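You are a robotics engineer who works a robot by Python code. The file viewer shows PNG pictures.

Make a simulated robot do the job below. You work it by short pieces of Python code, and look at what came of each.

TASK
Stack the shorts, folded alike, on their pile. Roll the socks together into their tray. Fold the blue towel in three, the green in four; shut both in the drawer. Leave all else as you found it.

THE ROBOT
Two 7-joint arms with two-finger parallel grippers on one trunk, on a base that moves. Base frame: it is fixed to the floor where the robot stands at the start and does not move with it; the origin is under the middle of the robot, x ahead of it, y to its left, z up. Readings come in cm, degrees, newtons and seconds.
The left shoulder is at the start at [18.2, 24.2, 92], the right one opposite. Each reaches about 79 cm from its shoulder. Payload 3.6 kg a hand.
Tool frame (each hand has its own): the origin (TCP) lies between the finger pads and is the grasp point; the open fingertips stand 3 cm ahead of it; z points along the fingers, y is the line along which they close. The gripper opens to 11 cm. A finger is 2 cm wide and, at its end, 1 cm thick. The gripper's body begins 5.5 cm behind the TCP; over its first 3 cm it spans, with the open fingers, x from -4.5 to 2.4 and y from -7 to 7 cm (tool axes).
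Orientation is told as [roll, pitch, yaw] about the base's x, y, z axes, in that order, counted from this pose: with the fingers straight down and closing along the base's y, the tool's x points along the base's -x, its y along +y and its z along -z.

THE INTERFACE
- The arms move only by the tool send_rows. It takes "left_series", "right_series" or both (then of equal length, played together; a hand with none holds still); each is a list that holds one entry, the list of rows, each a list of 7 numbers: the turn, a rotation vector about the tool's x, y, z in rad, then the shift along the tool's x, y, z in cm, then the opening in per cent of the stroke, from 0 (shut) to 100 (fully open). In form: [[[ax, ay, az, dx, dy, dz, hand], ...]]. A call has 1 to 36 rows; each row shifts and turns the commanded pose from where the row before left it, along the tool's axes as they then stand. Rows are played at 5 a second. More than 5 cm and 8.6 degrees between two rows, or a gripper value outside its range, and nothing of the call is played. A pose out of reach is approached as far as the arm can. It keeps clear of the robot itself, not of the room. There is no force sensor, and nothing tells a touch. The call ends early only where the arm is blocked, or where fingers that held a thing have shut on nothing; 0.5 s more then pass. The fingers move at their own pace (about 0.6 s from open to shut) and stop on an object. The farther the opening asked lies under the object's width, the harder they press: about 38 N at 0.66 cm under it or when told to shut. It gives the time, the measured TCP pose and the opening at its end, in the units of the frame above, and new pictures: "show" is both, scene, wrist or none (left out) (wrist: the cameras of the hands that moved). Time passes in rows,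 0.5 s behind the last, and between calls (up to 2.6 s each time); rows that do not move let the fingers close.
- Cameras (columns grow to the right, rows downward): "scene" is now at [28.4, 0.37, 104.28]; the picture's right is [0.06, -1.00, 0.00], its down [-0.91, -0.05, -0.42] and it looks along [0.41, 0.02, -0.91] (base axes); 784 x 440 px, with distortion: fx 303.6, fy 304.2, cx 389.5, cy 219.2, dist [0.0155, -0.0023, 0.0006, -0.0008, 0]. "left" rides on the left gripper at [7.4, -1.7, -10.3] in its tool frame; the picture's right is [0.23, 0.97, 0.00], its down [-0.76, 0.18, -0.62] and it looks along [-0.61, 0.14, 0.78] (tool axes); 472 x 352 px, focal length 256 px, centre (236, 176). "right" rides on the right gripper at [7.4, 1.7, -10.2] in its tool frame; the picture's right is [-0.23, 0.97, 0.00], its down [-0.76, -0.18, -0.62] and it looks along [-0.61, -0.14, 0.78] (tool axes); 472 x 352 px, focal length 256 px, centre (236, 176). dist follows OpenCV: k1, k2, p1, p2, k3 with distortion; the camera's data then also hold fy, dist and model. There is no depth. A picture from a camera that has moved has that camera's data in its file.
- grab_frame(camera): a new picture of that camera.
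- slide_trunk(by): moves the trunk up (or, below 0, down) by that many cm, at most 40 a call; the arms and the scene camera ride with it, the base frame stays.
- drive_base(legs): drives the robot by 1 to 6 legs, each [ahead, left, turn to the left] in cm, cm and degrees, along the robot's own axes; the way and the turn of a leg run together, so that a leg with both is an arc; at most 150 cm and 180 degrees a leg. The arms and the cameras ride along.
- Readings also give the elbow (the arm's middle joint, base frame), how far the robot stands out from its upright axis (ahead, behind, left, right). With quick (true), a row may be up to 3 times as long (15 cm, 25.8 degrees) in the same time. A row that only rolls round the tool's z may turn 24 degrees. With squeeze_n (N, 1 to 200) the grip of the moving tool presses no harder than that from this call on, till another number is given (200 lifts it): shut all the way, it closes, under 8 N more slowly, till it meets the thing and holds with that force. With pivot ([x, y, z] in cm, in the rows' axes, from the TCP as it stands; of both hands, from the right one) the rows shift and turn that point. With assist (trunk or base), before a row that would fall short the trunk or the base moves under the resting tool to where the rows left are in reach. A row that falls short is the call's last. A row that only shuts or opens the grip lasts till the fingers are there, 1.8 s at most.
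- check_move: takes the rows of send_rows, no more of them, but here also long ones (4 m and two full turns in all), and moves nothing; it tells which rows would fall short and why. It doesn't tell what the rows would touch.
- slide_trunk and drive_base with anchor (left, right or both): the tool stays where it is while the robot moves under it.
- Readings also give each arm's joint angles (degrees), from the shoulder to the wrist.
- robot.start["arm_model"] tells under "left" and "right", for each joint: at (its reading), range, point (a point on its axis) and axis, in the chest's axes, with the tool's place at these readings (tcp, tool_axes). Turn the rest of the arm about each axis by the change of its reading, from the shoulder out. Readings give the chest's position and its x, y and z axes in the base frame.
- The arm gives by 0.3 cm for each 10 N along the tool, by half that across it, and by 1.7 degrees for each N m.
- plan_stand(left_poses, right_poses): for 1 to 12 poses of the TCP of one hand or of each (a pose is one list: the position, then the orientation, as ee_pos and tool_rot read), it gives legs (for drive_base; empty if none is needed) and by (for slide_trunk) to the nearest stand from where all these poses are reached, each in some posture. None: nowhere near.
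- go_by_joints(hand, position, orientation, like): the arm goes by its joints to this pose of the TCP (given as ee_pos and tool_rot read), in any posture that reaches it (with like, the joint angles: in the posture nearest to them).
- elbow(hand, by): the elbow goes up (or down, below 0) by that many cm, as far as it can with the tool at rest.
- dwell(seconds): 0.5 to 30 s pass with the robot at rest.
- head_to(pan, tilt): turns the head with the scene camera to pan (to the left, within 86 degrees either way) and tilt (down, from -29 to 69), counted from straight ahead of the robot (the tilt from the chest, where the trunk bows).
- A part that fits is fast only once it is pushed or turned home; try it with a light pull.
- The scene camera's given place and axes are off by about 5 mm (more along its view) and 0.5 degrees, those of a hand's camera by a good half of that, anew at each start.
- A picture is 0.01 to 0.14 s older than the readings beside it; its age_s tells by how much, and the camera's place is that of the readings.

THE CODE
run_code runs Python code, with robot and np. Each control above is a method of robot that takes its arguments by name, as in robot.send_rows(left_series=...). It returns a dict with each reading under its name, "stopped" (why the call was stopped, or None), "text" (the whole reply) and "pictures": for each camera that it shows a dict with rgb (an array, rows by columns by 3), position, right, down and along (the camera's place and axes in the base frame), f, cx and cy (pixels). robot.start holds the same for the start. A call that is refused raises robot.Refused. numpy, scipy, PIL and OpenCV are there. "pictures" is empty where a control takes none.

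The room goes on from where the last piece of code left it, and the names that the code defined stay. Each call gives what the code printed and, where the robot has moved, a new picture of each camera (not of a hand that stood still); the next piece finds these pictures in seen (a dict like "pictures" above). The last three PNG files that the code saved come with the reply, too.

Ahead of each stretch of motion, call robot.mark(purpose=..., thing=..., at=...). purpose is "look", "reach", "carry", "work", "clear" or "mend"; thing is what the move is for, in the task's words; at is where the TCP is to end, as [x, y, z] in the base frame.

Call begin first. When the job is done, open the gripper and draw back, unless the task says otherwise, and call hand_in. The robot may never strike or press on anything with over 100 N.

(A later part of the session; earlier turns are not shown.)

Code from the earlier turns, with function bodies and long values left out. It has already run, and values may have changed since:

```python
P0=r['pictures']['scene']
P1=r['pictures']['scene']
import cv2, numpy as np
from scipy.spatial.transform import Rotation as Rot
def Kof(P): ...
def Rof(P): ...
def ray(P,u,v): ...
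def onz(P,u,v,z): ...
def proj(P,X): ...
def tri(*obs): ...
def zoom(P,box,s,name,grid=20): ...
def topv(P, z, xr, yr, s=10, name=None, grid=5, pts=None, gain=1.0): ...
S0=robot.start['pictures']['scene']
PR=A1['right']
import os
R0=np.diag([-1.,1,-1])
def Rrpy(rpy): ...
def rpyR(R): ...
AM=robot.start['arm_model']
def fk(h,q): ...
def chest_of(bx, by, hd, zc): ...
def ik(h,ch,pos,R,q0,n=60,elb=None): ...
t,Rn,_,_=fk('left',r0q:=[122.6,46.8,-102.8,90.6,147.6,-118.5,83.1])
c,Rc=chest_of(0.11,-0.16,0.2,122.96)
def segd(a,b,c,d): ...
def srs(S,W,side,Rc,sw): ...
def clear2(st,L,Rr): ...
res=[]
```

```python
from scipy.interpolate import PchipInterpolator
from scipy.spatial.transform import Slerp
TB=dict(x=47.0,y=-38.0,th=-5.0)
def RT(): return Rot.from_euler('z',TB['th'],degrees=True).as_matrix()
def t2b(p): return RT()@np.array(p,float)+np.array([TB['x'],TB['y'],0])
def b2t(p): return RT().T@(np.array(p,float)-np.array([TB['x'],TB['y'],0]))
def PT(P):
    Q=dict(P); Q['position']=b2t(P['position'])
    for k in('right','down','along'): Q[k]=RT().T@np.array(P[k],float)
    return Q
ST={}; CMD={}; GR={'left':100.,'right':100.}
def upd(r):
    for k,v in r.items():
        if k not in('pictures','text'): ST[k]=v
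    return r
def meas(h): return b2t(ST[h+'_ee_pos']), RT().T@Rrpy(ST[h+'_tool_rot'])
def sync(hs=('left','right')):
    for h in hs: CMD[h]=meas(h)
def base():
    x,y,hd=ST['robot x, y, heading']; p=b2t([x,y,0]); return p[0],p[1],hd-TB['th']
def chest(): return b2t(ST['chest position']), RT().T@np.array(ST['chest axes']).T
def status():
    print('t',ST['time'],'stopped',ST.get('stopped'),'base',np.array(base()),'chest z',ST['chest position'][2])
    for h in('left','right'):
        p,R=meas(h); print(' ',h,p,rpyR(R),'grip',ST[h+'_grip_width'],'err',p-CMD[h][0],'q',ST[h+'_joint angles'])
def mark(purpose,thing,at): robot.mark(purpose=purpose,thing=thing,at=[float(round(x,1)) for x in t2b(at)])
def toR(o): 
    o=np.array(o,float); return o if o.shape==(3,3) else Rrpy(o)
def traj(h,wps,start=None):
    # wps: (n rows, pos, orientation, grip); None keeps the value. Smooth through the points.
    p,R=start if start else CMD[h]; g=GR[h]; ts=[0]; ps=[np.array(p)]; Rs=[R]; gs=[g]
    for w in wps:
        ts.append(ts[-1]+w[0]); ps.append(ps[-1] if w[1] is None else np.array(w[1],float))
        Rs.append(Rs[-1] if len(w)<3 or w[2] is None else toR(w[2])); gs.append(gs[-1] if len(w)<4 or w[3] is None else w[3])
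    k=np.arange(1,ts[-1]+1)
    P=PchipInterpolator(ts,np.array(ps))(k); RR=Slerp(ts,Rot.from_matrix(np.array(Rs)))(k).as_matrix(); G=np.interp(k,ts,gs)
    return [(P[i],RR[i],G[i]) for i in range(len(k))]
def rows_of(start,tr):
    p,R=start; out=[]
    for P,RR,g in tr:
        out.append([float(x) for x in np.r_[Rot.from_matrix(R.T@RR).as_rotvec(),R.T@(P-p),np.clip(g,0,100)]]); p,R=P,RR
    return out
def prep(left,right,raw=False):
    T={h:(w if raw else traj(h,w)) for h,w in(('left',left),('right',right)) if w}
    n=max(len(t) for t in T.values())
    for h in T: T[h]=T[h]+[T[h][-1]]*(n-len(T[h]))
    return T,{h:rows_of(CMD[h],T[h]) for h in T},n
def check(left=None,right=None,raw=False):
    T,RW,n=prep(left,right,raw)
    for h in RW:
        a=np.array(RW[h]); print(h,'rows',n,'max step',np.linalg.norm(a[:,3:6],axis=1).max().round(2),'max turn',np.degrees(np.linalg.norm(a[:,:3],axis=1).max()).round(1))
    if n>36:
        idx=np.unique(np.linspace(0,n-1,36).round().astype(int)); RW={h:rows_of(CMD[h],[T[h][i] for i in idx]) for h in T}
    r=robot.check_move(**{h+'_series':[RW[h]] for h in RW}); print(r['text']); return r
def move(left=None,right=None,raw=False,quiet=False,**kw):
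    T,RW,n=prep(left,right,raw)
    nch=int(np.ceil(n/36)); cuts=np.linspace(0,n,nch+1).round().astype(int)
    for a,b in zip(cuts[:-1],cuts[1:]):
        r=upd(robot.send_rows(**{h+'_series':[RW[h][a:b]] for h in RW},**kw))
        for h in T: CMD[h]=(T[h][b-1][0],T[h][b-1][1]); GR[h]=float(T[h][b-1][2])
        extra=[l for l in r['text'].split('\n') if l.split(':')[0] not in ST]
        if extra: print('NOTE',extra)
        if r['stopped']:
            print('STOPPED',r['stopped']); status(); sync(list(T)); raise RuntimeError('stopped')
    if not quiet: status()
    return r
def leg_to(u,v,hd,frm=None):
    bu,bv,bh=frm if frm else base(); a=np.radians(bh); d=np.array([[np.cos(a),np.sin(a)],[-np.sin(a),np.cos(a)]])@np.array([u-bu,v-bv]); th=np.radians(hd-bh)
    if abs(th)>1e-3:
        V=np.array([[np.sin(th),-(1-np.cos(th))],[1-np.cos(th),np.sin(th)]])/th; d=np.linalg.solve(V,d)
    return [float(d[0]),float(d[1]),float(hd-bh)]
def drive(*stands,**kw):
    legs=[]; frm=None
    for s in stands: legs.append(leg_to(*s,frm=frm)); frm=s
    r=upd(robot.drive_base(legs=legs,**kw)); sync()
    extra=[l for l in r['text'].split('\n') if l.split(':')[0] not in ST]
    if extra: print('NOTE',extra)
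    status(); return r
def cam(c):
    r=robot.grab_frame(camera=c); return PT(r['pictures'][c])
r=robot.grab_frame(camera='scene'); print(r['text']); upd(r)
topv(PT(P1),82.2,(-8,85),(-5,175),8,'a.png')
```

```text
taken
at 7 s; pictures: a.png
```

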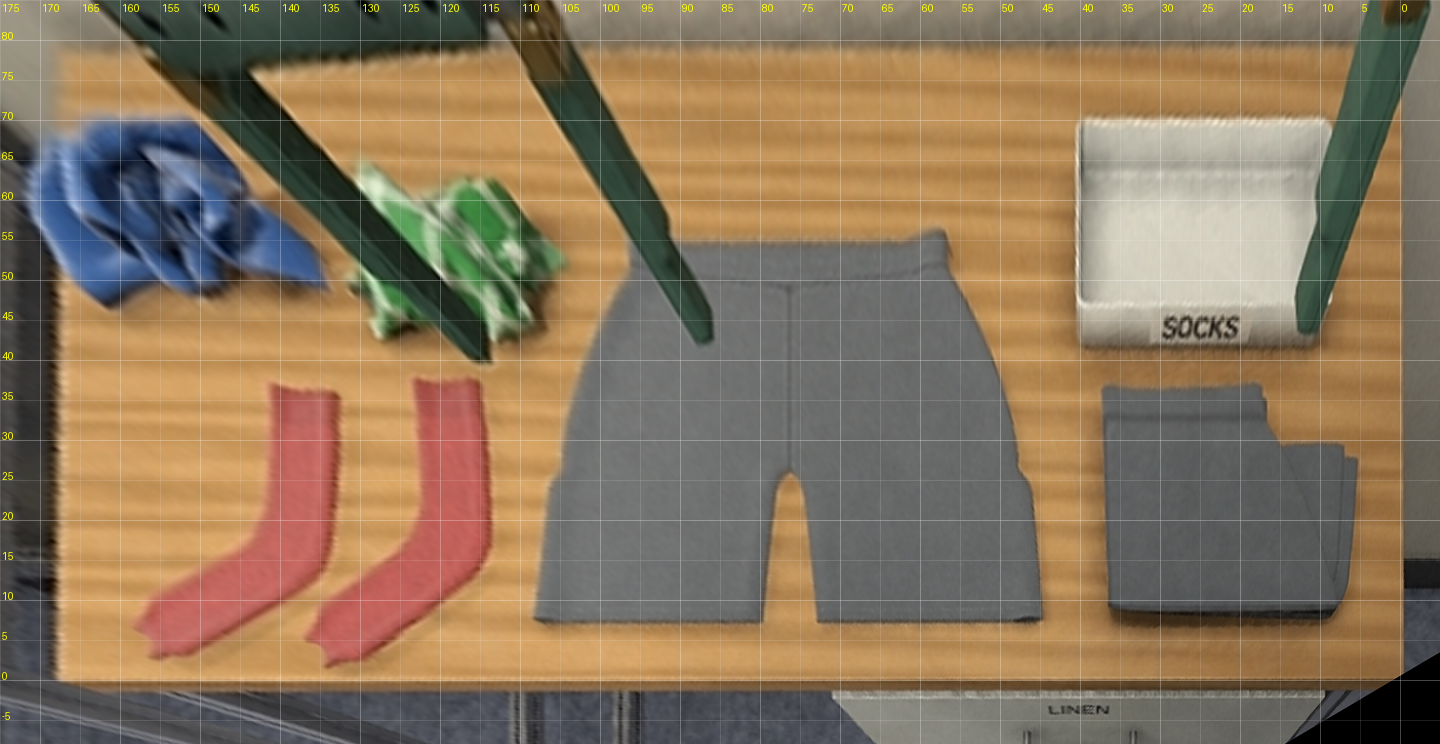

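```python
ST.update({'left_ee_pos':[50.32,27.62,117.62],'left_tool_rot':[0,-0.4,0.3],'right_ee_pos':[44.6,-15.27,120.3],'right_tool_rot':[-0.1,-0.6,-0.2],
 'robot x, y, heading':[0.11,-0.16,0.2],'left_joint angles':[122.6,46.8,-102.8,90.6,147.6,-118.5,83.1],'right_joint angles':[126.4,35.6,-98.7,101.1,-103.5,115.4,-153.7],
 'chest position':[4.09,0,122.96],'time':6.7,'left_grip_width':11.02,'right_grip_width':11.02})
sync(); status()
for zc in (118,123):
  for hd in (-30,-40,-50):
    print('zc',zc,'hd',hd)
    for bv in range(76,125,4):
        st=(-16.5,bv,hd,zc)
        a=clear2(st,([50.5,90.6,85],Rrpy([0,-25,0])),([11.5,104.4,85],Rrpy([0,0,0])))
        m=clear2(st,([50.5,86.4,93],Rrpy([0,-28,0])),([11.5,88,104],Rrpy([0,0,0])))
        m2=clear2(st,([50.5,68,93],Rrpy([0,-28,0])),([11.5,68,104],Rrpy([0,0,0])))
        b=clear2(st,([50.5,58,86.5],Rrpy([0,-30,0])),([11.5,45,86.5],Rrpy([20,0,0])))
        print('   ',bv,np.array([a,m,m2,b]))
```

```text
t 6.7 stopped None base [-50.01  33.61   5.2 ] chest z 122.96
  left [ -2.41  65.66 117.62] [ 0.  -0.4  5.3] grip 11.02 err [0. 0. 0.] q [122.6, 46.8, -102.8, 90.6, 147.6, -118.5, 83.1]
  right [ -4.37  22.43 120.3 ] [-0.1 -0.6  4.8] grip 11.02 err [0. 0. 0.] q [126.4, 35.6, -98.7, 101.1, -103.5, 115.4, -153.7]
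zc 118 hd -30
    76 [-99.    -3.55   4.97  21.05]
    80 [-99.    -1.46   6.89  19.7 ]
    84 [ -2.81  -0.67   8.62 -99.  ]
    88 [ -0.05   0.97  10.82 -99.  ]
    92 [  1.89   2.97  12.97 -99.  ]
    96 [  2.52   4.97 -99.   -99.  ]
    100 [  3.08   6.89 -99.   -99.  ]
    104 [  4.37   8.62 -99.   -99.  ]
    108 [  6.07  10.82 -99.   -99.  ]
    112 [  7.64  12.97 -99.   -99.  ]
    116 [-99 -99 -99 -99]
    120 [-99 -99 -99 -99]
    124 [-99 -99 -99 -99]
zc 118 hd -40
    76 [-99.    -7.45   3.36  21.22]
    80 [-99.    -4.46   5.94  21.48]
    84 [-99.    -2.62   8.48  21.33]
    88 [-4.02 -1.33 10.81 19.78]
    92 [ -1.49   0.76  13.25 -99.  ]
    96 [  0.56   3.36  16.   -99.  ]
    100 [  1.57   5.94 -99.   -99.  ]
    104 [  2.51   8.48 -99.   -99.  ]
    108 [  4.16  10.81 -99.   -99.  ]
    112 [  6.37  13.25 -99.   -99.  ]
    116 [  8.6  16.  -99.  -99. ]
    120 [-99 -99 -99 -99]
    124 [-99 -99 -99 -99]
zc 118 hd -50
    76 [-99.   -10.76   0.99  20.23]
    80 [-99.    -8.35   3.91  20.76]
    84 [-99.    -5.55   6.98  21.03]
    88 [-7.71 -3.19 10.08 21.15]
    92 [-4.98 -1.46 13.12 21.09]
    96 [ -2.58   0.99  16.   -99.  ]
    100 [ -0.4    3.91  17.1  -99.  ]
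    104 [  1.1    6.98  17.1  -99.  ]
    108 [  2.38  10.08 -99.   -99.  ]
    112 [  4.33  13.12 -99.   -99.  ]
    116 [  6.78  16.   -99.   -99.  ]
    120 [  9.51  17.15 -99.   -99.  ]
    124 [ 11.11 -99.   -99.   -99.  ]
zc 123 hd -30
    76 [-99.    -2.3    6.98  19.62]
    80 [-99.     0.38   8.98 -99.  ]
    84 [-99.     1.31  10.76 -99.  ]
    88 [  1.76   2.99  12.94 -99.  ]
    92 [  4.62   4.99 -99.   -99.  ]
    96 [  6.57   6.98 -99.   -99.  ]
    100 [  7.3    8.98 -99.   -99.  ]
    104 [  7.65  10.76 -99.   -99.  ]
    108 [  6.76  12.94 -99.   -99.  ]
    112 [-99 -99 -99 -99]
    116 [-99 -99 -99 -99]
    120 [-99 -99 -99 -99]
    124 [-99 -99 -99 -99]
zc 123 hd -40
    76 [-99.    -5.72   5.37  21.48]
    80 [-99.    -2.89   7.95  21.26]
    84 [-99.    -0.81  10.5  -99.  ]
    88 [ -2.51   0.63  12.93 -99.  ]
    92 [  1.05   2.78  15.39 -99.  ]
    96 [  3.61   5.37 -99.   -99.  ]
    100 [  5.9    7.95 -99.   -99.  ]
    104 [  7.23  10.5  -99.   -99.  ]
    108 [  8.78  12.93 -99.   -99.  ]
    112 [  9.61  15.39 -99.   -99.  ]
    116 [-99 -99 -99 -99]
    120 [-99 -99 -99 -99]
    124 [-99 -99 -99 -99]
zc 123 hd -50
    76 [-99.    -9.3    2.99  19.61]
    80 [-99.    -6.69   5.93  19.93]
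    84 [-99.    -3.46   9.    20.09]
    88 [-99.    -1.43  12.1   20.06]
    92 [ -2.64   0.47  15.13 -99.  ]
    96 [  0.28   2.99  17.1  -99.  ]
    100 [  2.8    5.93  16.87 -99.  ]
    104 [  5.23   9.   -99.   -99.  ]
    108 [  7.08  12.1  -99.   -99.  ]
    112 [  8.92  15.13 -99.   -99.  ]
    116 [ 11.07  17.03 -99.   -99.  ]
    120 [ 10.33 -99.   -99.   -99.  ]
    124 [-99 -99 -99 -99]
at 7 s; pictures: none, as the robot has not moved
```

```python
mark('reach','shorts',[38,100,113])
r=drive((-17,100,-30))
r=upd(robot.slide_trunk(by=-4.5)); sync()
r=upd(robot.head_to(pan=12,tilt=56)); status()
P2=PT(r['pictures']['scene'])
topv(P2,82.2,(-8,85),(-5,175),8,'a.png')
```

```text
t 11.0 stopped None base [-16.79 101.56 -31.1 ] chest z 122.96
  left [ 40.52  99.4  117.69] [ -0.   -0.4 -30.9] grip 11.02 err [0. 0. 0.] q [122.7, 46.8, -102.7, 90.6, 147.6, -118.5, 83.1]
  right [ 13.45  65.6  120.31] [  0.   -0.7 -31.3] grip 11.02 err [0. 0. 0.] q [126.4, 35.6, -98.7, 101.0, -103.5, 115.4, -153.7]
t 13.3 stopped None base [-16.8  101.54 -31.1 ] chest z 118.46
  left [ 40.59  99.42 113.14] [ -0.   -0.4 -30.8] grip 11.02 err [ 0.08 -0.03 -0.08] q [127.5, 48.3, -105.4, 94.2, 148.1, -116.7, 83.5]
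  right [ 13.48  65.69 115.78] [ -0.1  -0.6 -31.3] grip 11.02 err [-0.02 -0.   -0.09] q [130.2, 36.7, -99.4, 104.3, -101.6, 114.2, -151.2]
at 13 s; pictures: scene, right, left, a.png
```

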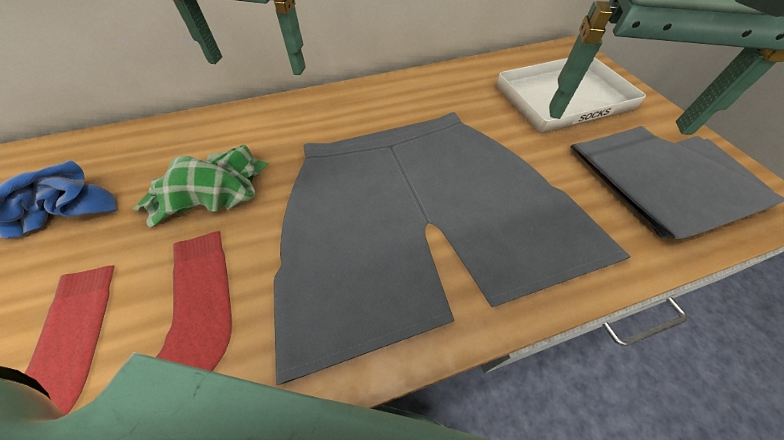

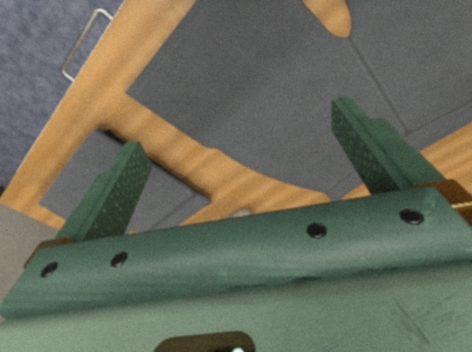

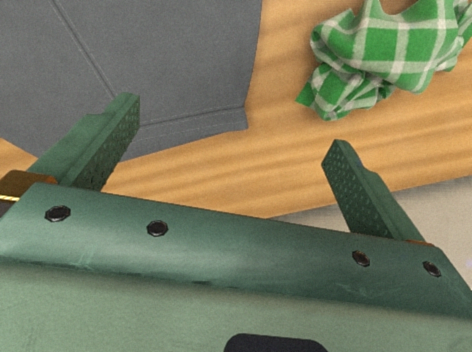

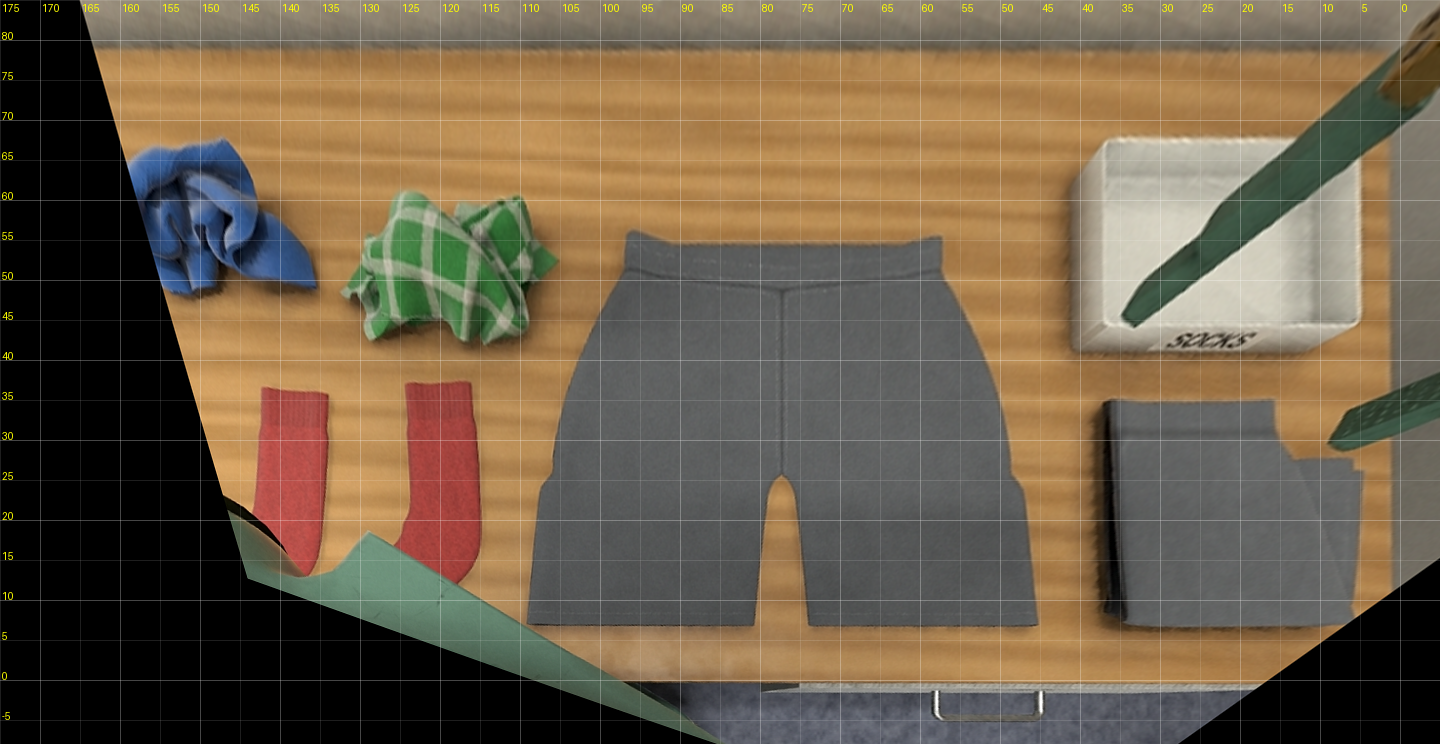

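```python
L2=PT(seen['left']); R2=PT(seen['right'])
topv(P2,82.4,(0,62),(40,115),16,'a.png',gain=1.4)
topv(L2,82.4,(20,65),(65,130),14,'b.png',gain=1.3)
topv(R2,82.4,(-5,55),(20,90),14,'c.png',gain=1.3)
print('waist seam', tri((P2,390.5,146.5),(L2,116.5,93)))
print('crotch', tri((P2,431,223.5),(R2,347,37)))
print('hem R', tri((P2,630,257),(R2,127,93)))
print('green tip', tri((P2,269,163),(L2,295,100)))
check(left=[(14,[50.5,93.5,91],[0,-25,0],41),(4,[50.5,93.5,85],None)],right=[(14,[11.5,105.3,91],[0,0,0],41),(4,[11.5,105.3,85],None)]);
```

```text
waist seam (array([41.18, 80.7 , 88.49]), [1.165786383351019, 1.165786383351037])
crotch (array([25.1 , 77.23, 83.13]), [0.27342980592539307, 0.27342980592539284])
hem R (array([ 6.78, 45.92, 82.63]), [0.06700106545038383, 0.06700106545038458])
green tip (array([ 52.25, 105.51,  82.27]), [0.46064398326969, 0.4606439832697103])
left rows 18 max step 2.19 max turn 2.8
right rows 18 max step 5.3 max turn 2.2
right hand would fall short: row 8, 9, 10, 11, 12, 13, 14, 15, 16, 17, 18 (row 8: the arm would meet the robot's body; short by 2.1 cm and 1.0 degrees; another posture of the arm reaches the last pose; with assist the robot looks for a place from which the rows are in reach)
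at 13 s; pictures: scene, a.png, b.png, c.png
```

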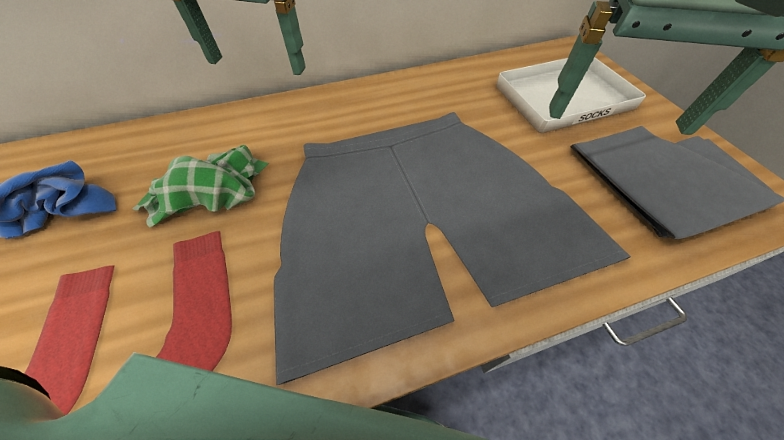

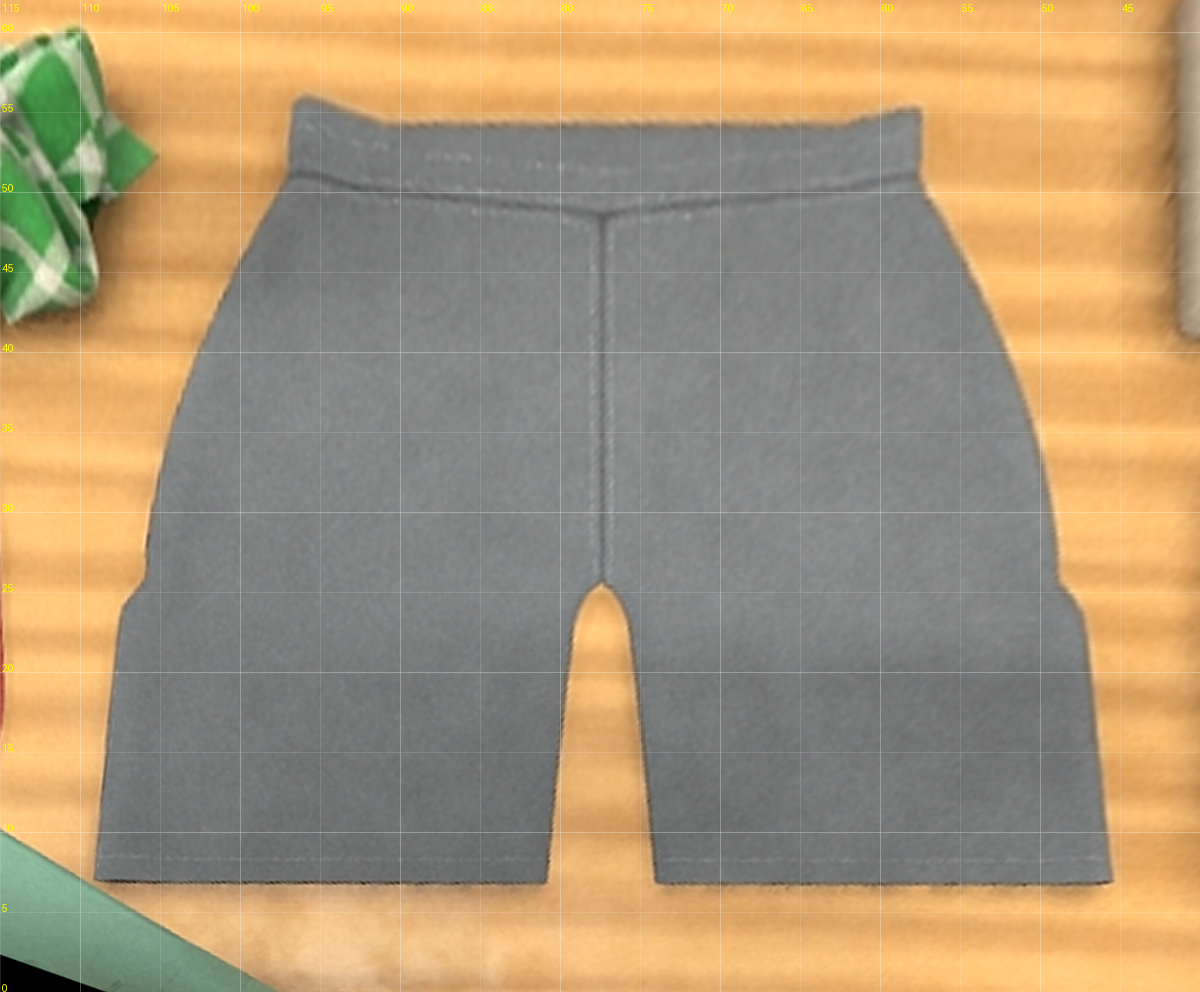

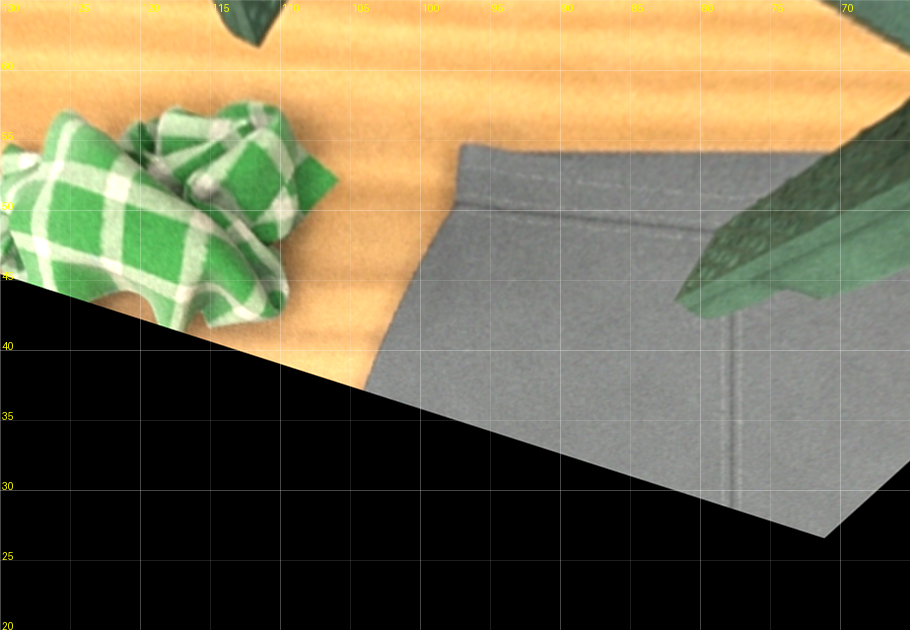

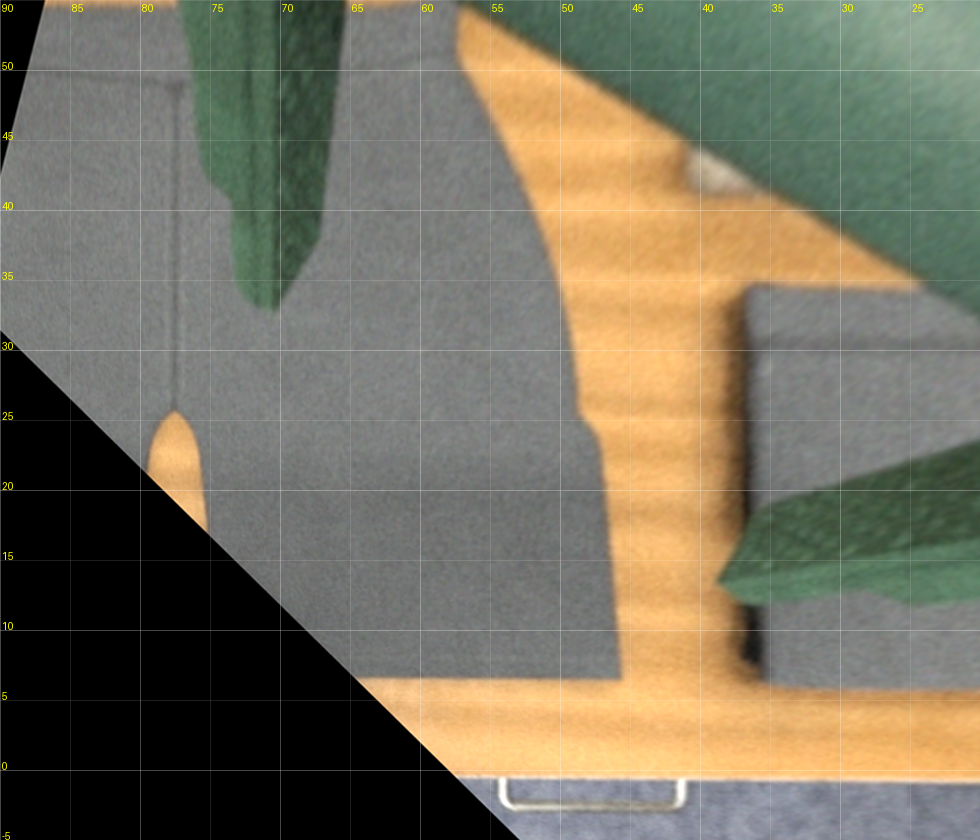

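```python
for un,pit,yaw in [(11.5,0,0),(13,0,0),(13,0,-15),(13,15,0),(12,20,0)]:
    print('---',un,pit,yaw)
    check(left=[(14,[50.5,93.5,91],[0,-25,0],41),(4,[50.5,93.5,85],None)],
      right=[(7,[20,80,96],[0,pit/2,-20],70),(7,[un+1,104,90],[0,pit,yaw],41),(4,[un,105.3,85],None)]);
```

```text
--- 11.5 0 0
left rows 18 max step 2.19 max turn 2.8
right rows 18 max step 4.67 max turn 2.9
right hand would fall short: row 14 (row 14: the arm would meet the robot's body; short by 0.6 cm and 1.0 degrees; another posture of the arm reaches the last pose; with assist the robot looks for a place from which the rows are in reach)
--- 13 0 0
left rows 18 max step 2.19 max turn 2.8
right rows 18 max step 4.59 max turn 2.9
every row is in reach
--- 13 0 -15
left rows 18 max step 2.19 max turn 2.8
right rows 18 max step 4.59 max turn 1.6
every row is in reach
--- 13 15 0
left rows 18 max step 2.19 max turn 2.8
right rows 18 max step 4.59 max turn 3.0
right hand would fall short: row 14, 16 (row 14: joint 2 at its end (1 is at the shoulder); short by 0.7 cm and 1.0 degrees; no clear posture reaches the last pose from here; it does with the base -7.1 cm ahead and 7.1 to the left; it does with the tool turned by [11.0, 10.0, -3.0] degrees about the base axes; with assist the robot looks for a place from which the rows are in reach)
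--- 12 20 0
left rows 18 max step 2.19 max turn 2.8
right rows 18 max step 4.64 max turn 3.2
right hand would fall short: row 14, 16 (row 14: joint 2 at its end (1 is at the shoulder); short by 1.0 cm and 2.0 degrees; no clear posture reaches the last pose from here; it does with the base -7.1 cm ahead and 7.1 to the left; it does with the tool turned by [11.0, 10.0, -4.0] degrees about the base axes; with assist the robot looks for a place from which the rows are in reach)
at 13 s; pictures: scene
```

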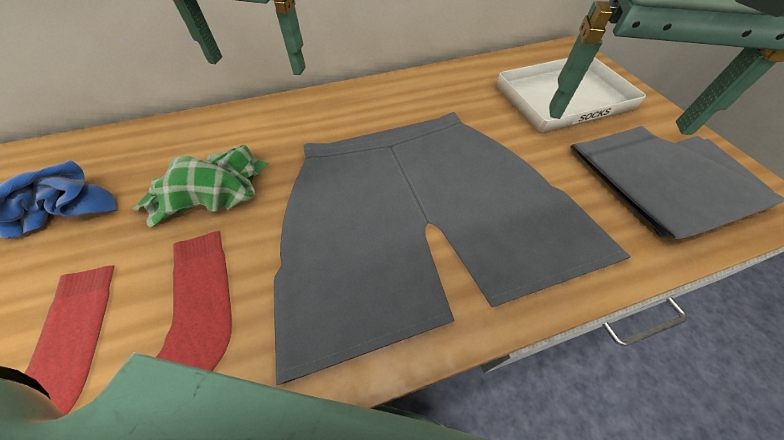

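```python
for pit,yaw in [(0,0),(10,-10),(15,-10)]:
    print('---',pit,yaw)
    check(left=[(10,[50,93.75,91],[0,-25,0],41),(2,[50,93.75,85],None),(2,[50,91.8,85]),(6,[50,87.5,91.5],[0,-27,0]),(8,[50,85.3,86.5],[10,-30,0]),(3,[50,80,87],[10,-30,0])],
      right=[(5,[20,80,96],[0,0,-20],70),(5,[14,103,90],[0,0,-5],41),(2,[13,104.75,85],None),(2,[13,102.8,85]),(6,[13,89,100],[0,pit,yaw]),(8,[13,74.3,86],[30,0,0]),(3,[13,68,86],[30,0,0])]);
```

```text
--- 0 0
left rows 31 max step 3.66 max turn 3.9
right rows 31 max step 6.1 max turn 3.8
right hand would fall short: row 17, 18, 19, 20, 29, 30, 31 (row 17: the arm would meet the robot's body; short by 1.6 cm and 0.0 degrees; another posture of the arm reaches the last pose; with assist the robot looks for a place from which the rows are in reach)
--- 10 -10
left rows 31 max step 3.66 max turn 3.9
right rows 31 max step 6.1 max turn 4.0
right hand would fall short: row 29, 30, 31 (row 29: joint 7 at its end (1 is at the shoulder); short by 1.0 cm and 0.0 degrees; another posture of the arm reaches the last pose; with assist the robot looks for a place from which the rows are in reach)
--- 15 -10
left rows 31 max step 3.66 max turn 3.9
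right rows 31 max step 6.1 max turn 4.2
right hand would fall short: row 29, 30, 31 (row 29: joint 7 at its end (1 is at the shoulder); short by 1.0 cm and 0.0 degrees; another posture of the arm reaches the last pose; with assist the robot looks for a place from which the rows are in reach)
at 13 s; pictures: scene
```

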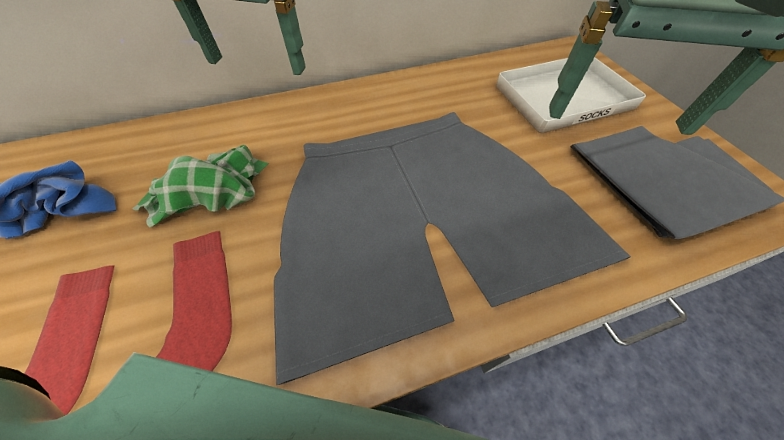

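```python
mark('reach','shorts',[50,93.75,85.4])
move(left=[(13,[49.5,93.75,90],[0,-25,0],41),(3,[50,93.75,86.6],None)],
     right=[(7,[20,80,96],[0,0,-20],70),(6,[14,103,90],[0,0,-5],41),(3,[13,104.75,86.5],[0,0,-5])])
```

```text
Traceback (most recent call last):
  File "code16", line 3, in <module>
    move(left=[(13,[49.5,93.75,90],[0,-25,0],41),(3,[50,93.75,86.6],None)],
    ~~~~^^^^^^^^^^^^^^^^^^^^^^^^^^^^^^^^^^^^^^^^^^^^^^^^^^^^^^^^^^^^^^^^^^^
  File "code10", line 60, in move
    r=upd(robot.send_rows(**{h+'_series':[RW[h][a:b]] for h in RW},**kw))
          ~~~~~~~~~~~~~~~^^^^^^^^^^^^^^^^^^^^^^^^^^^^^^^^^^^^^^^^^^^^^^^
Refused: row 10 steps farther than a row can; nothing moved
at 13 s; pictures: scene
```

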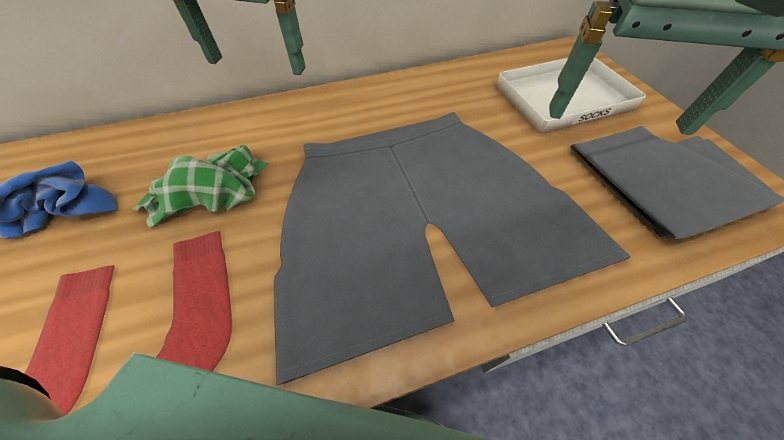

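```python
def traj(h,wps,start=None,N=None,tot=None):
    p,R=start if start else CMD[h]; g=GR[h]; ts=[0]; ps=[np.array(p)]; Rs=[R]; gs=[g]
    for w in wps:
        ts.append(ts[-1]+w[0]); ps.append(ps[-1] if w[1] is None else np.array(w[1],float))
        Rs.append(Rs[-1] if len(w)<3 or w[2] is None else toR(w[2])); gs.append(gs[-1] if len(w)<4 or w[3] is None else w[3])
    tot=tot or ts[-1]; N=N or int(tot)
    k=np.minimum(np.arange(1,N+1)*tot/N,ts[-1])
    P=PchipInterpolator(ts,np.array(ps))(k); RR=Slerp(ts,Rot.from_matrix(np.array(Rs)))(k).as_matrix(); G=np.interp(k,ts,gs)
    return [(P[i],RR[i],G[i]) for i in range(len(k))]
def prep(left,right,raw=False):
    W={h:w for h,w in(('left',left),('right',right)) if w}
    if raw:
        n=max(len(t) for t in W.values()); T={h:list(W[h])+[W[h][-1]]*(n-len(W[h])) for h in W}
        return T,{h:rows_of(CMD[h],T[h]) for h in T},n
    tot=max(sum(x[0] for x in w) for w in W.values()); n=int(tot)
    while True:
        T={h:traj(h,W[h],N=n,tot=tot) for h in W}; RW={h:rows_of(CMD[h],T[h]) for h in T}
        a=np.vstack([np.array(RW[h]) for h in RW])
        if np.linalg.norm(a[:,3:6],axis=1).max()<4.85 and np.degrees(np.linalg.norm(a[:,:3],axis=1).max())<8.4: return T,RW,n
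        n+=1
mark('reach','shorts',[50,93.75,85.4])
move(left=[(13,[49.5,93.75,90],[0,-25,0],41),(3,[50,93.75,86.6],None)],
     right=[(7,[20,80,96],[0,0,-20],70),(6,[14,103,90],[0,0,-5],41),(3,[13,104.75,86.5],[0,0,-5])])
```

```text
t 17.2 stopped None base [-16.8  101.54 -31.1 ] chest z 118.5
  left [50.   93.78 86.51] [  0.2 -24.9  -0.1] grip 4.5 err [-0.    0.03 -0.09] q [94.9, 36.0, -111.6, 81.5, 83.9, -74.4, 109.7]
  right [ 12.92 104.78  86.5 ] [ 0.  0. -5.] grip 4.5 err [-0.08  0.03  0.  ] q [82.0, -23.5, -103.6, 89.0, -136.0, 100.0, -121.6]
at 17 s; pictures: scene, right, left
```

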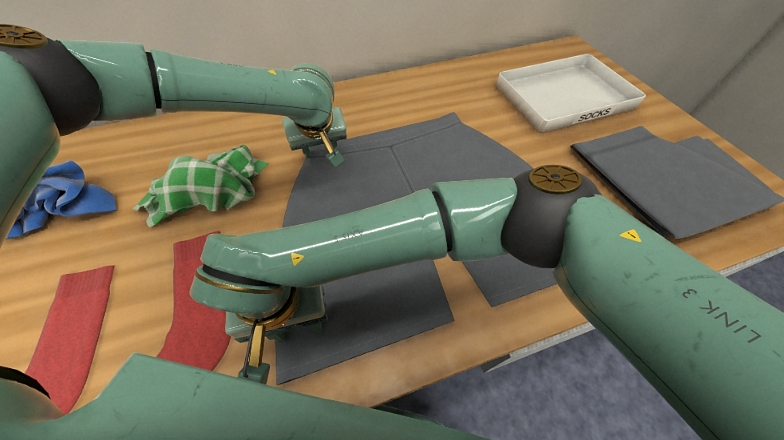

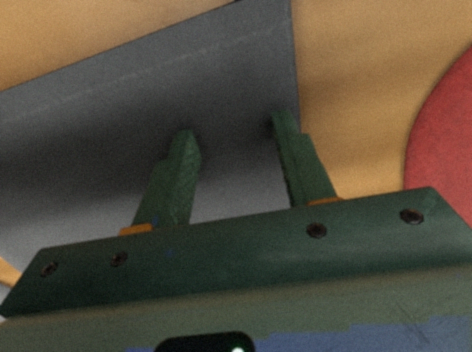

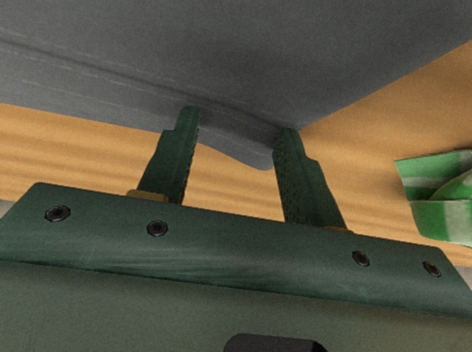

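```python
L3=PT(seen['left']); R3=PT(seen['right'])
print('green tip',tri((L3,394,161),(L2,295,100)), tri((L3,394,161),(P2,269,163)))
print('edge right cam',[onz(R3,298,100,z) for z in (82,82.5)], 'left cam',[onz(L3,301,128,z) for z in (82.5,83)])
mark('reach','shorts',[50,93.6,85.0])
move(left=[(3,[50,93.6,85.0])],right=[(3,[13,104.75,84.9])])
```

```text
green tip (array([ 52.39, 105.92,  82.11]), [0.1291772019645517, 0.12917720196453938]) (array([ 51.6 , 104.93,  82.87]), [0.028705731060741698, 0.028705731060720694])
edge right cam [array([ 12.57, 108.84,  82.  ]), array([ 12.34, 108.79,  82.5 ])] left cam [array([50.68, 97.79, 82.5 ]), array([50.1 , 97.51, 83.  ])]
t 18.1 stopped None base [-16.8  101.54 -31.1 ] chest z 118.58
  left [49.98 93.65 85.57] [  0.  -25.3   0.1] grip 4.5 err [-0.02  0.05  0.57] q [93.4, 35.3, -111.5, 80.0, 82.3, -73.1, 109.7]
  right [ 12.95 104.8   85.55] [ 0.  -0.2 -5. ] grip 4.5 err [-0.05  0.05  0.65] q [81.0, -23.7, -104.8, 87.7, -136.2, 98.7, -121.7]
at 18 s; pictures: scene, right, left
```

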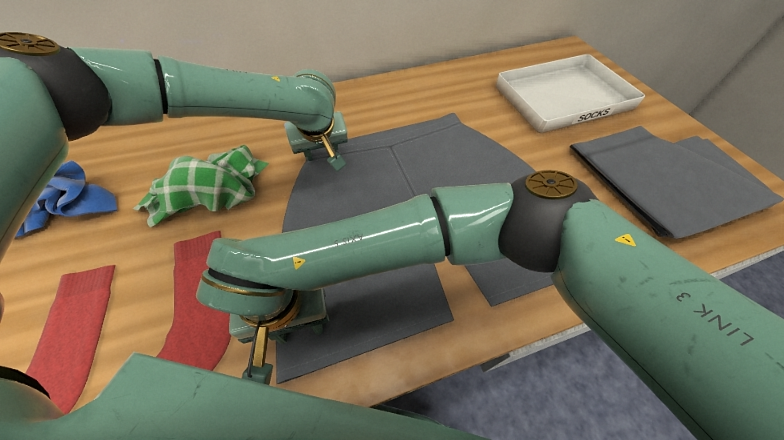

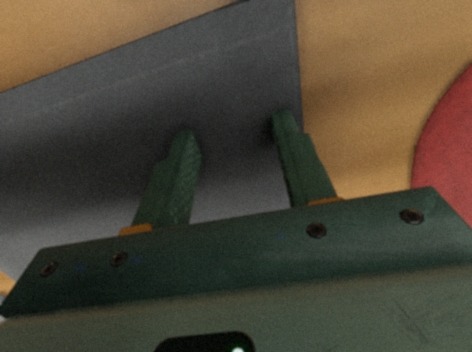

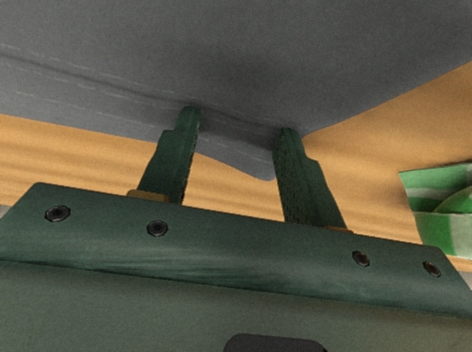

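```python
mark('reach','shorts',[50,91.7,85.3])
move(left=[(1,[50,93.6,85.25]),(2,[50,93.1,85.25],None,32)],right=[(1,[13,104.75,85.2]),(2,[13,104.25,85.2],None,32)])
```

```text
t 19.6 stopped None base [-16.8  101.54 -31.1 ] chest z 118.52
  left [49.97 93.08 85.58] [ -0.1 -25.2   0.3] grip 3.35 err [-0.03 -0.02  0.33] q [93.4, 34.4, -111.2, 79.4, 82.7, -73.4, 110.0]
  right [ 12.93 104.44  85.6 ] [ 0.3 -0.1 -4.8] grip 3.56 err [-0.07  0.19  0.4 ] q [81.3, -22.9, -104.7, 88.8, -136.0, 98.3, -121.5]
at 20 s; pictures: scene, right, left
```

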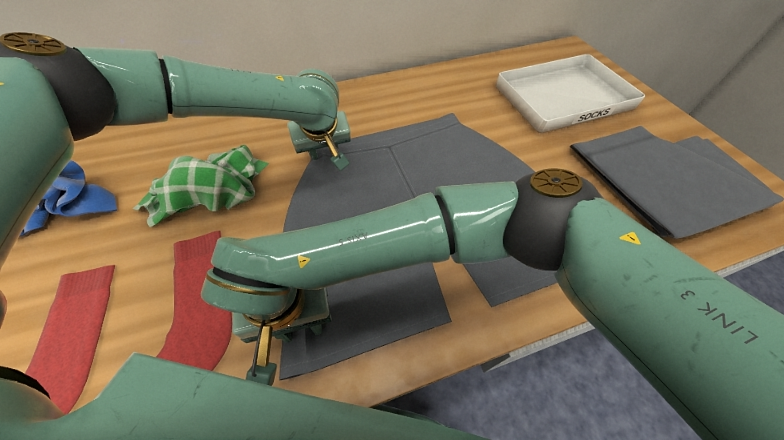

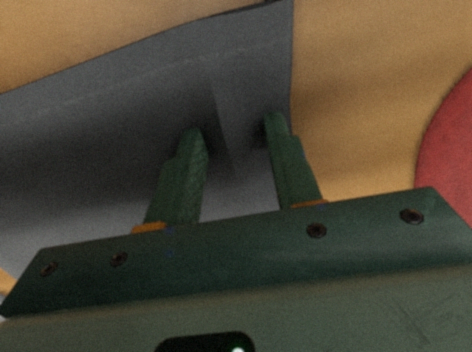

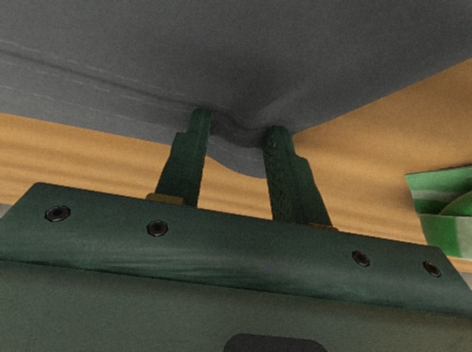

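```python
move(left=[(6,[50,91.7,85.3],None,0),(1,None)],right=[(6,[13,102.8,85.3],None,0),(1,None)])
```

```text
t 26.1 stopped None base [-16.8  101.54 -31.1 ] chest z 118.51
  left [49.87 91.82 85.61] [  0.2 -25.3  -0.2] grip 0.61 err [-0.13  0.12  0.31] q [93.1, 32.2, -110.8, 77.4, 83.4, -74.0, 109.7]
  right [ 12.9  102.99  85.59] [ 0.2 -0.3 -4.9] grip 0.68 err [-0.1   0.19  0.29] q [82.1, -20.3, -104.8, 91.5, -136.0, 97.9, -121.1]
at 26 s; pictures: scene, right, left
```

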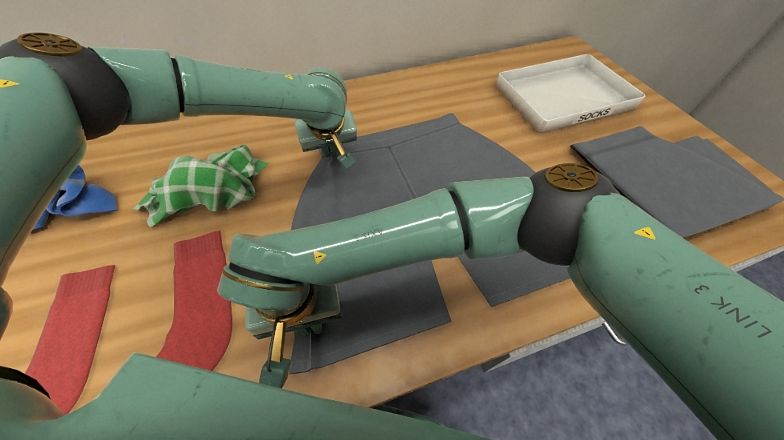

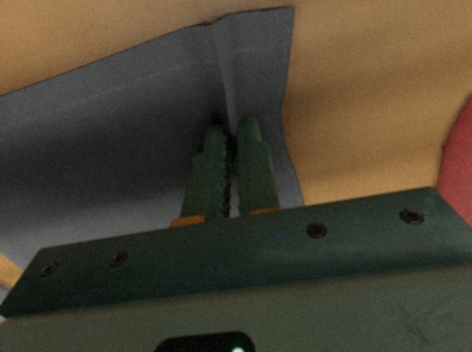

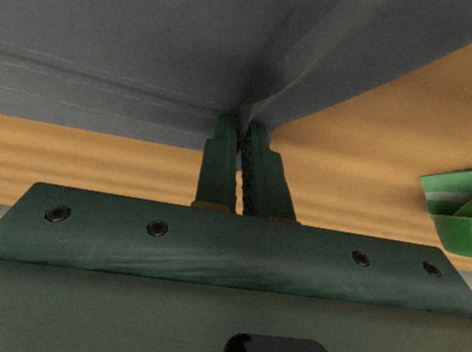

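```python
mark('work','shorts',[50,63.5,86.5])
move(left=[(3,[50,90.8,88.5]),(5,[49.7,87.3,92],[0,-27,0])],right=[(3,[13.2,99.5,91.5],[0,4,-7]),(5,[13.4,89,100],[0,10,-10])])
```

```text
t 28.2 stopped None base [-16.8  101.54 -31.1 ] chest z 118.38
  left [49.69 87.37 91.97] [ -0.  -26.7  -0.1] grip 0.61 err [-0.01  0.07 -0.03] q [98.9, 27.4, -108.1, 76.0, 90.3, -82.4, 111.7]
  right [13.33 88.99 99.99] [ 0.1 10.  -9.7] grip 0.65 err [-0.07 -0.01 -0.01] q [98.6, 3.2, -88.8, 105.5, -117.2, 113.3, -136.0]
at 28 s; pictures: scene, right, left
```

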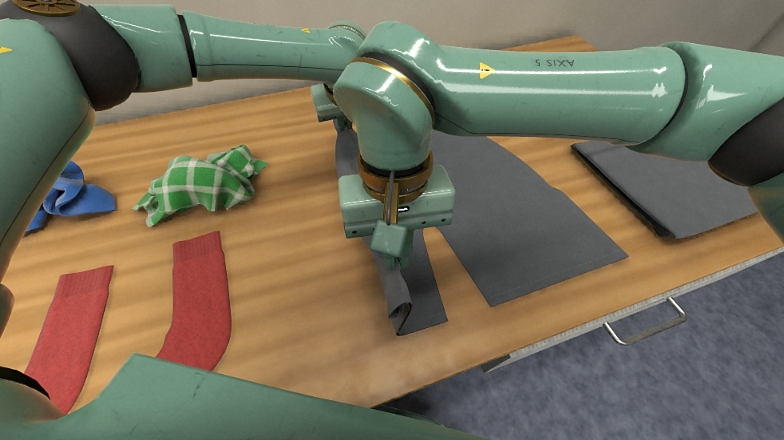

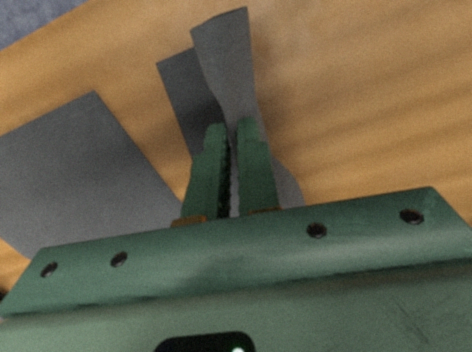

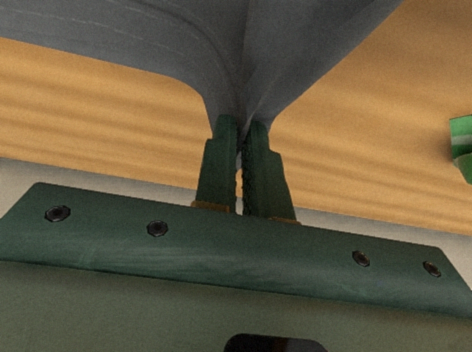

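```python
b=base(); r=drive((b[0],b[1]-21.5,b[2]))
P3=PT(r['pictures']['scene'])
topv(P3,82.5,(-5,62),(20,115),14,'a.png',gain=1.4)
```

```text
t 31.6 stopped None base [-16.86  80.39 -31.9 ] chest z 118.39
  left [49.48 65.26 91.89] [  0.  -26.7  -0.8] grip 0.61 err [0. 0. 0.] q [98.9, 27.4, -108.1, 76.0, 90.3, -82.3, 111.7]
  right [13.18 67.24 99.95] [ -0.1  10.  -10.4] grip 0.65 err [0. 0. 0.] q [98.6, 3.1, -88.9, 105.4, -117.2, 113.4, -136.0]
at 32 s; pictures: scene, right, left, a.png
```

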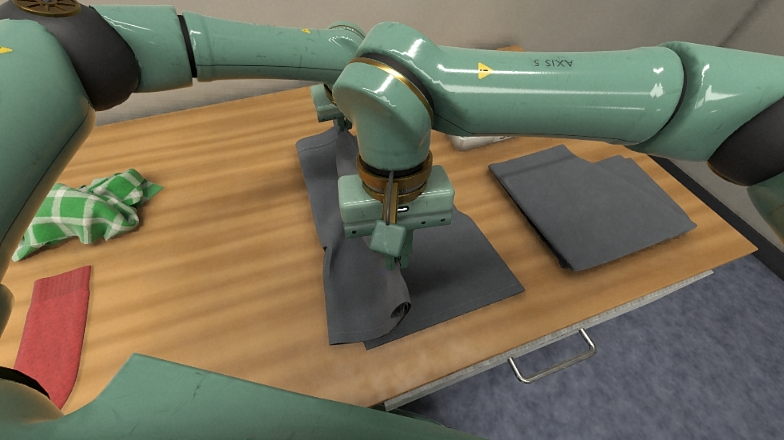

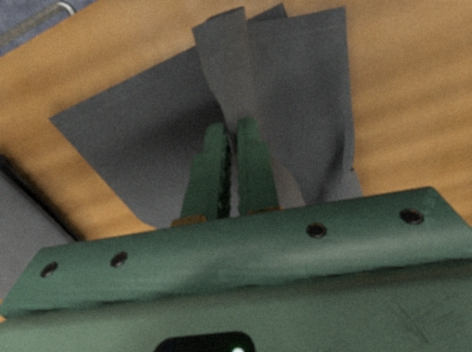

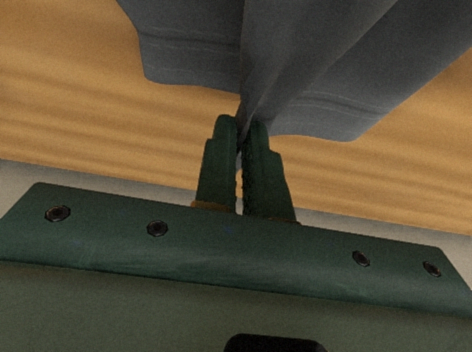

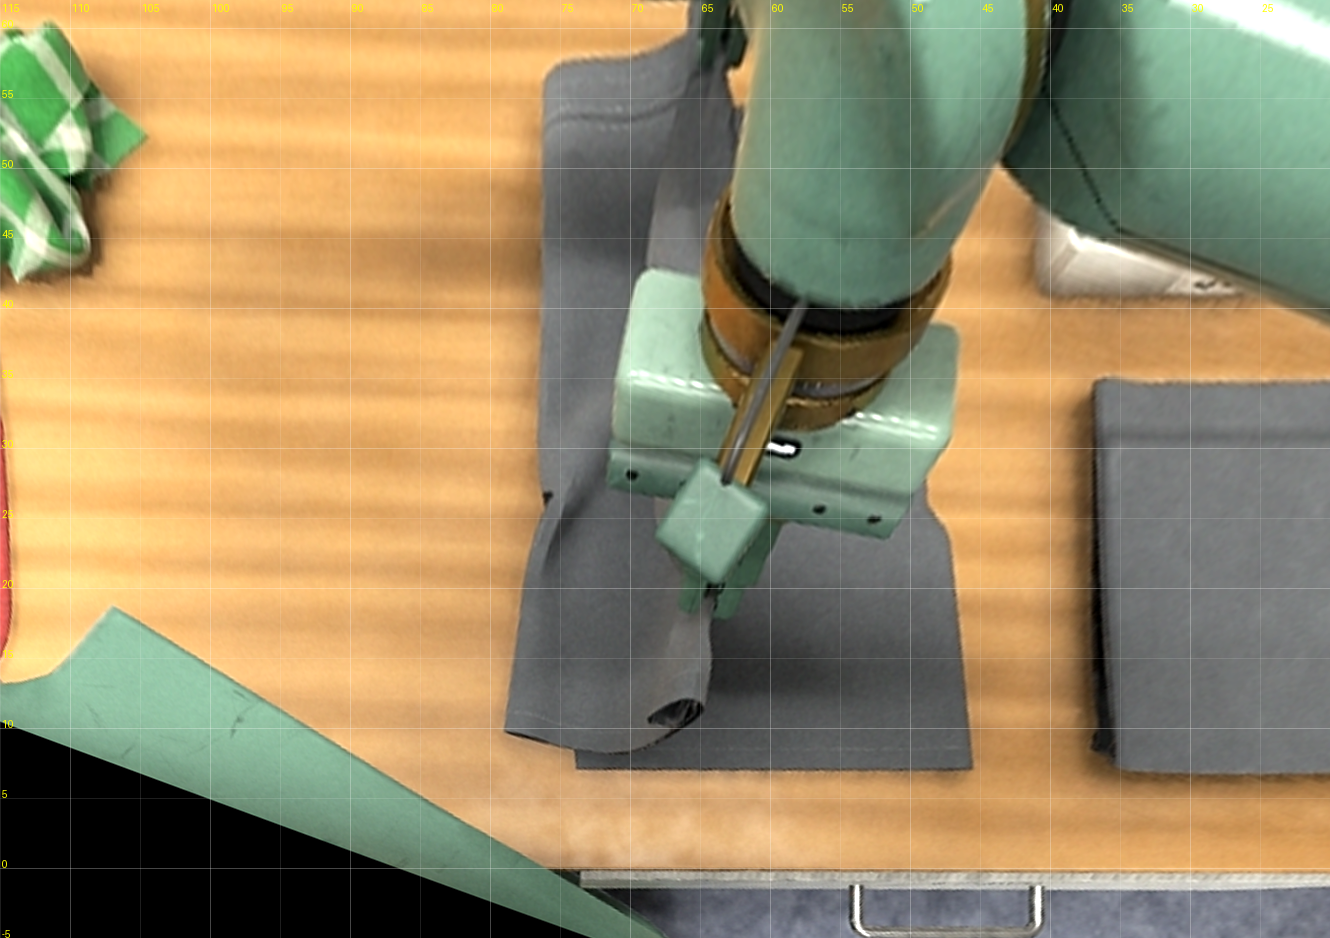

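```python
Lw=[(4,[49.4,63.8,89.5],[5,-28,0]),(5,[49.2,62.9,86.6],[10,-29,0])]
Rw=[(5,[13.1,55.5,93],[14,4,-6]),(4,[13,50.9,86.6],[24,0,-2])]
check(left=Lw+[(3,[49,57,87.5])],right=Rw+[(3,[13,45,87.5])]);
```

```text
left rows 12 max step 2.67 max turn 1.4
right rows 12 max step 3.18 max turn 3.1
right hand would fall short: row 12 (row 12: joint 7 at its end (1 is at the shoulder); short by 2.2 cm and 0.0 degrees; another posture of the arm reaches the last pose; with assist the robot looks for a place from which the rows are in reach)
at 33 s; pictures: scene
```

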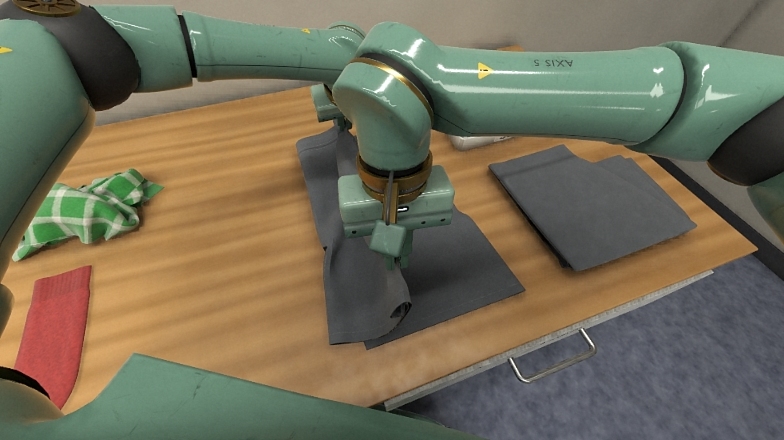

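```python
mark('work','shorts',[49.2,62.9,86.6])
Rw=[(5,[13.1,55.5,93],[14,4,-7]),(4,[13,50.9,86.6],[24,0,-5])]
move(left=Lw,right=Rw)
P4=cam('scene'); topv(P4,82.8,(-5,62),(20,115),14,'a.png',gain=1.4)
```

```text
t 35.1 stopped None base [-16.86  80.42 -31.9 ] chest z 118.43
  left [49.13 62.93 86.71] [  9.8 -29.    0.3] grip 0.61 err [-0.07  0.03  0.11] q [92.3, 13.3, -111.1, 57.6, 90.9, -87.7, 115.0]
  right [13.03 50.99 86.61] [24.  -0.1 -5. ] grip 0.65 err [0.03 0.09 0.01] q [75.1, 39.6, -86.8, 107.3, -115.1, 81.3, -166.3]
at 35 s; pictures: scene, right, left, a.png
```

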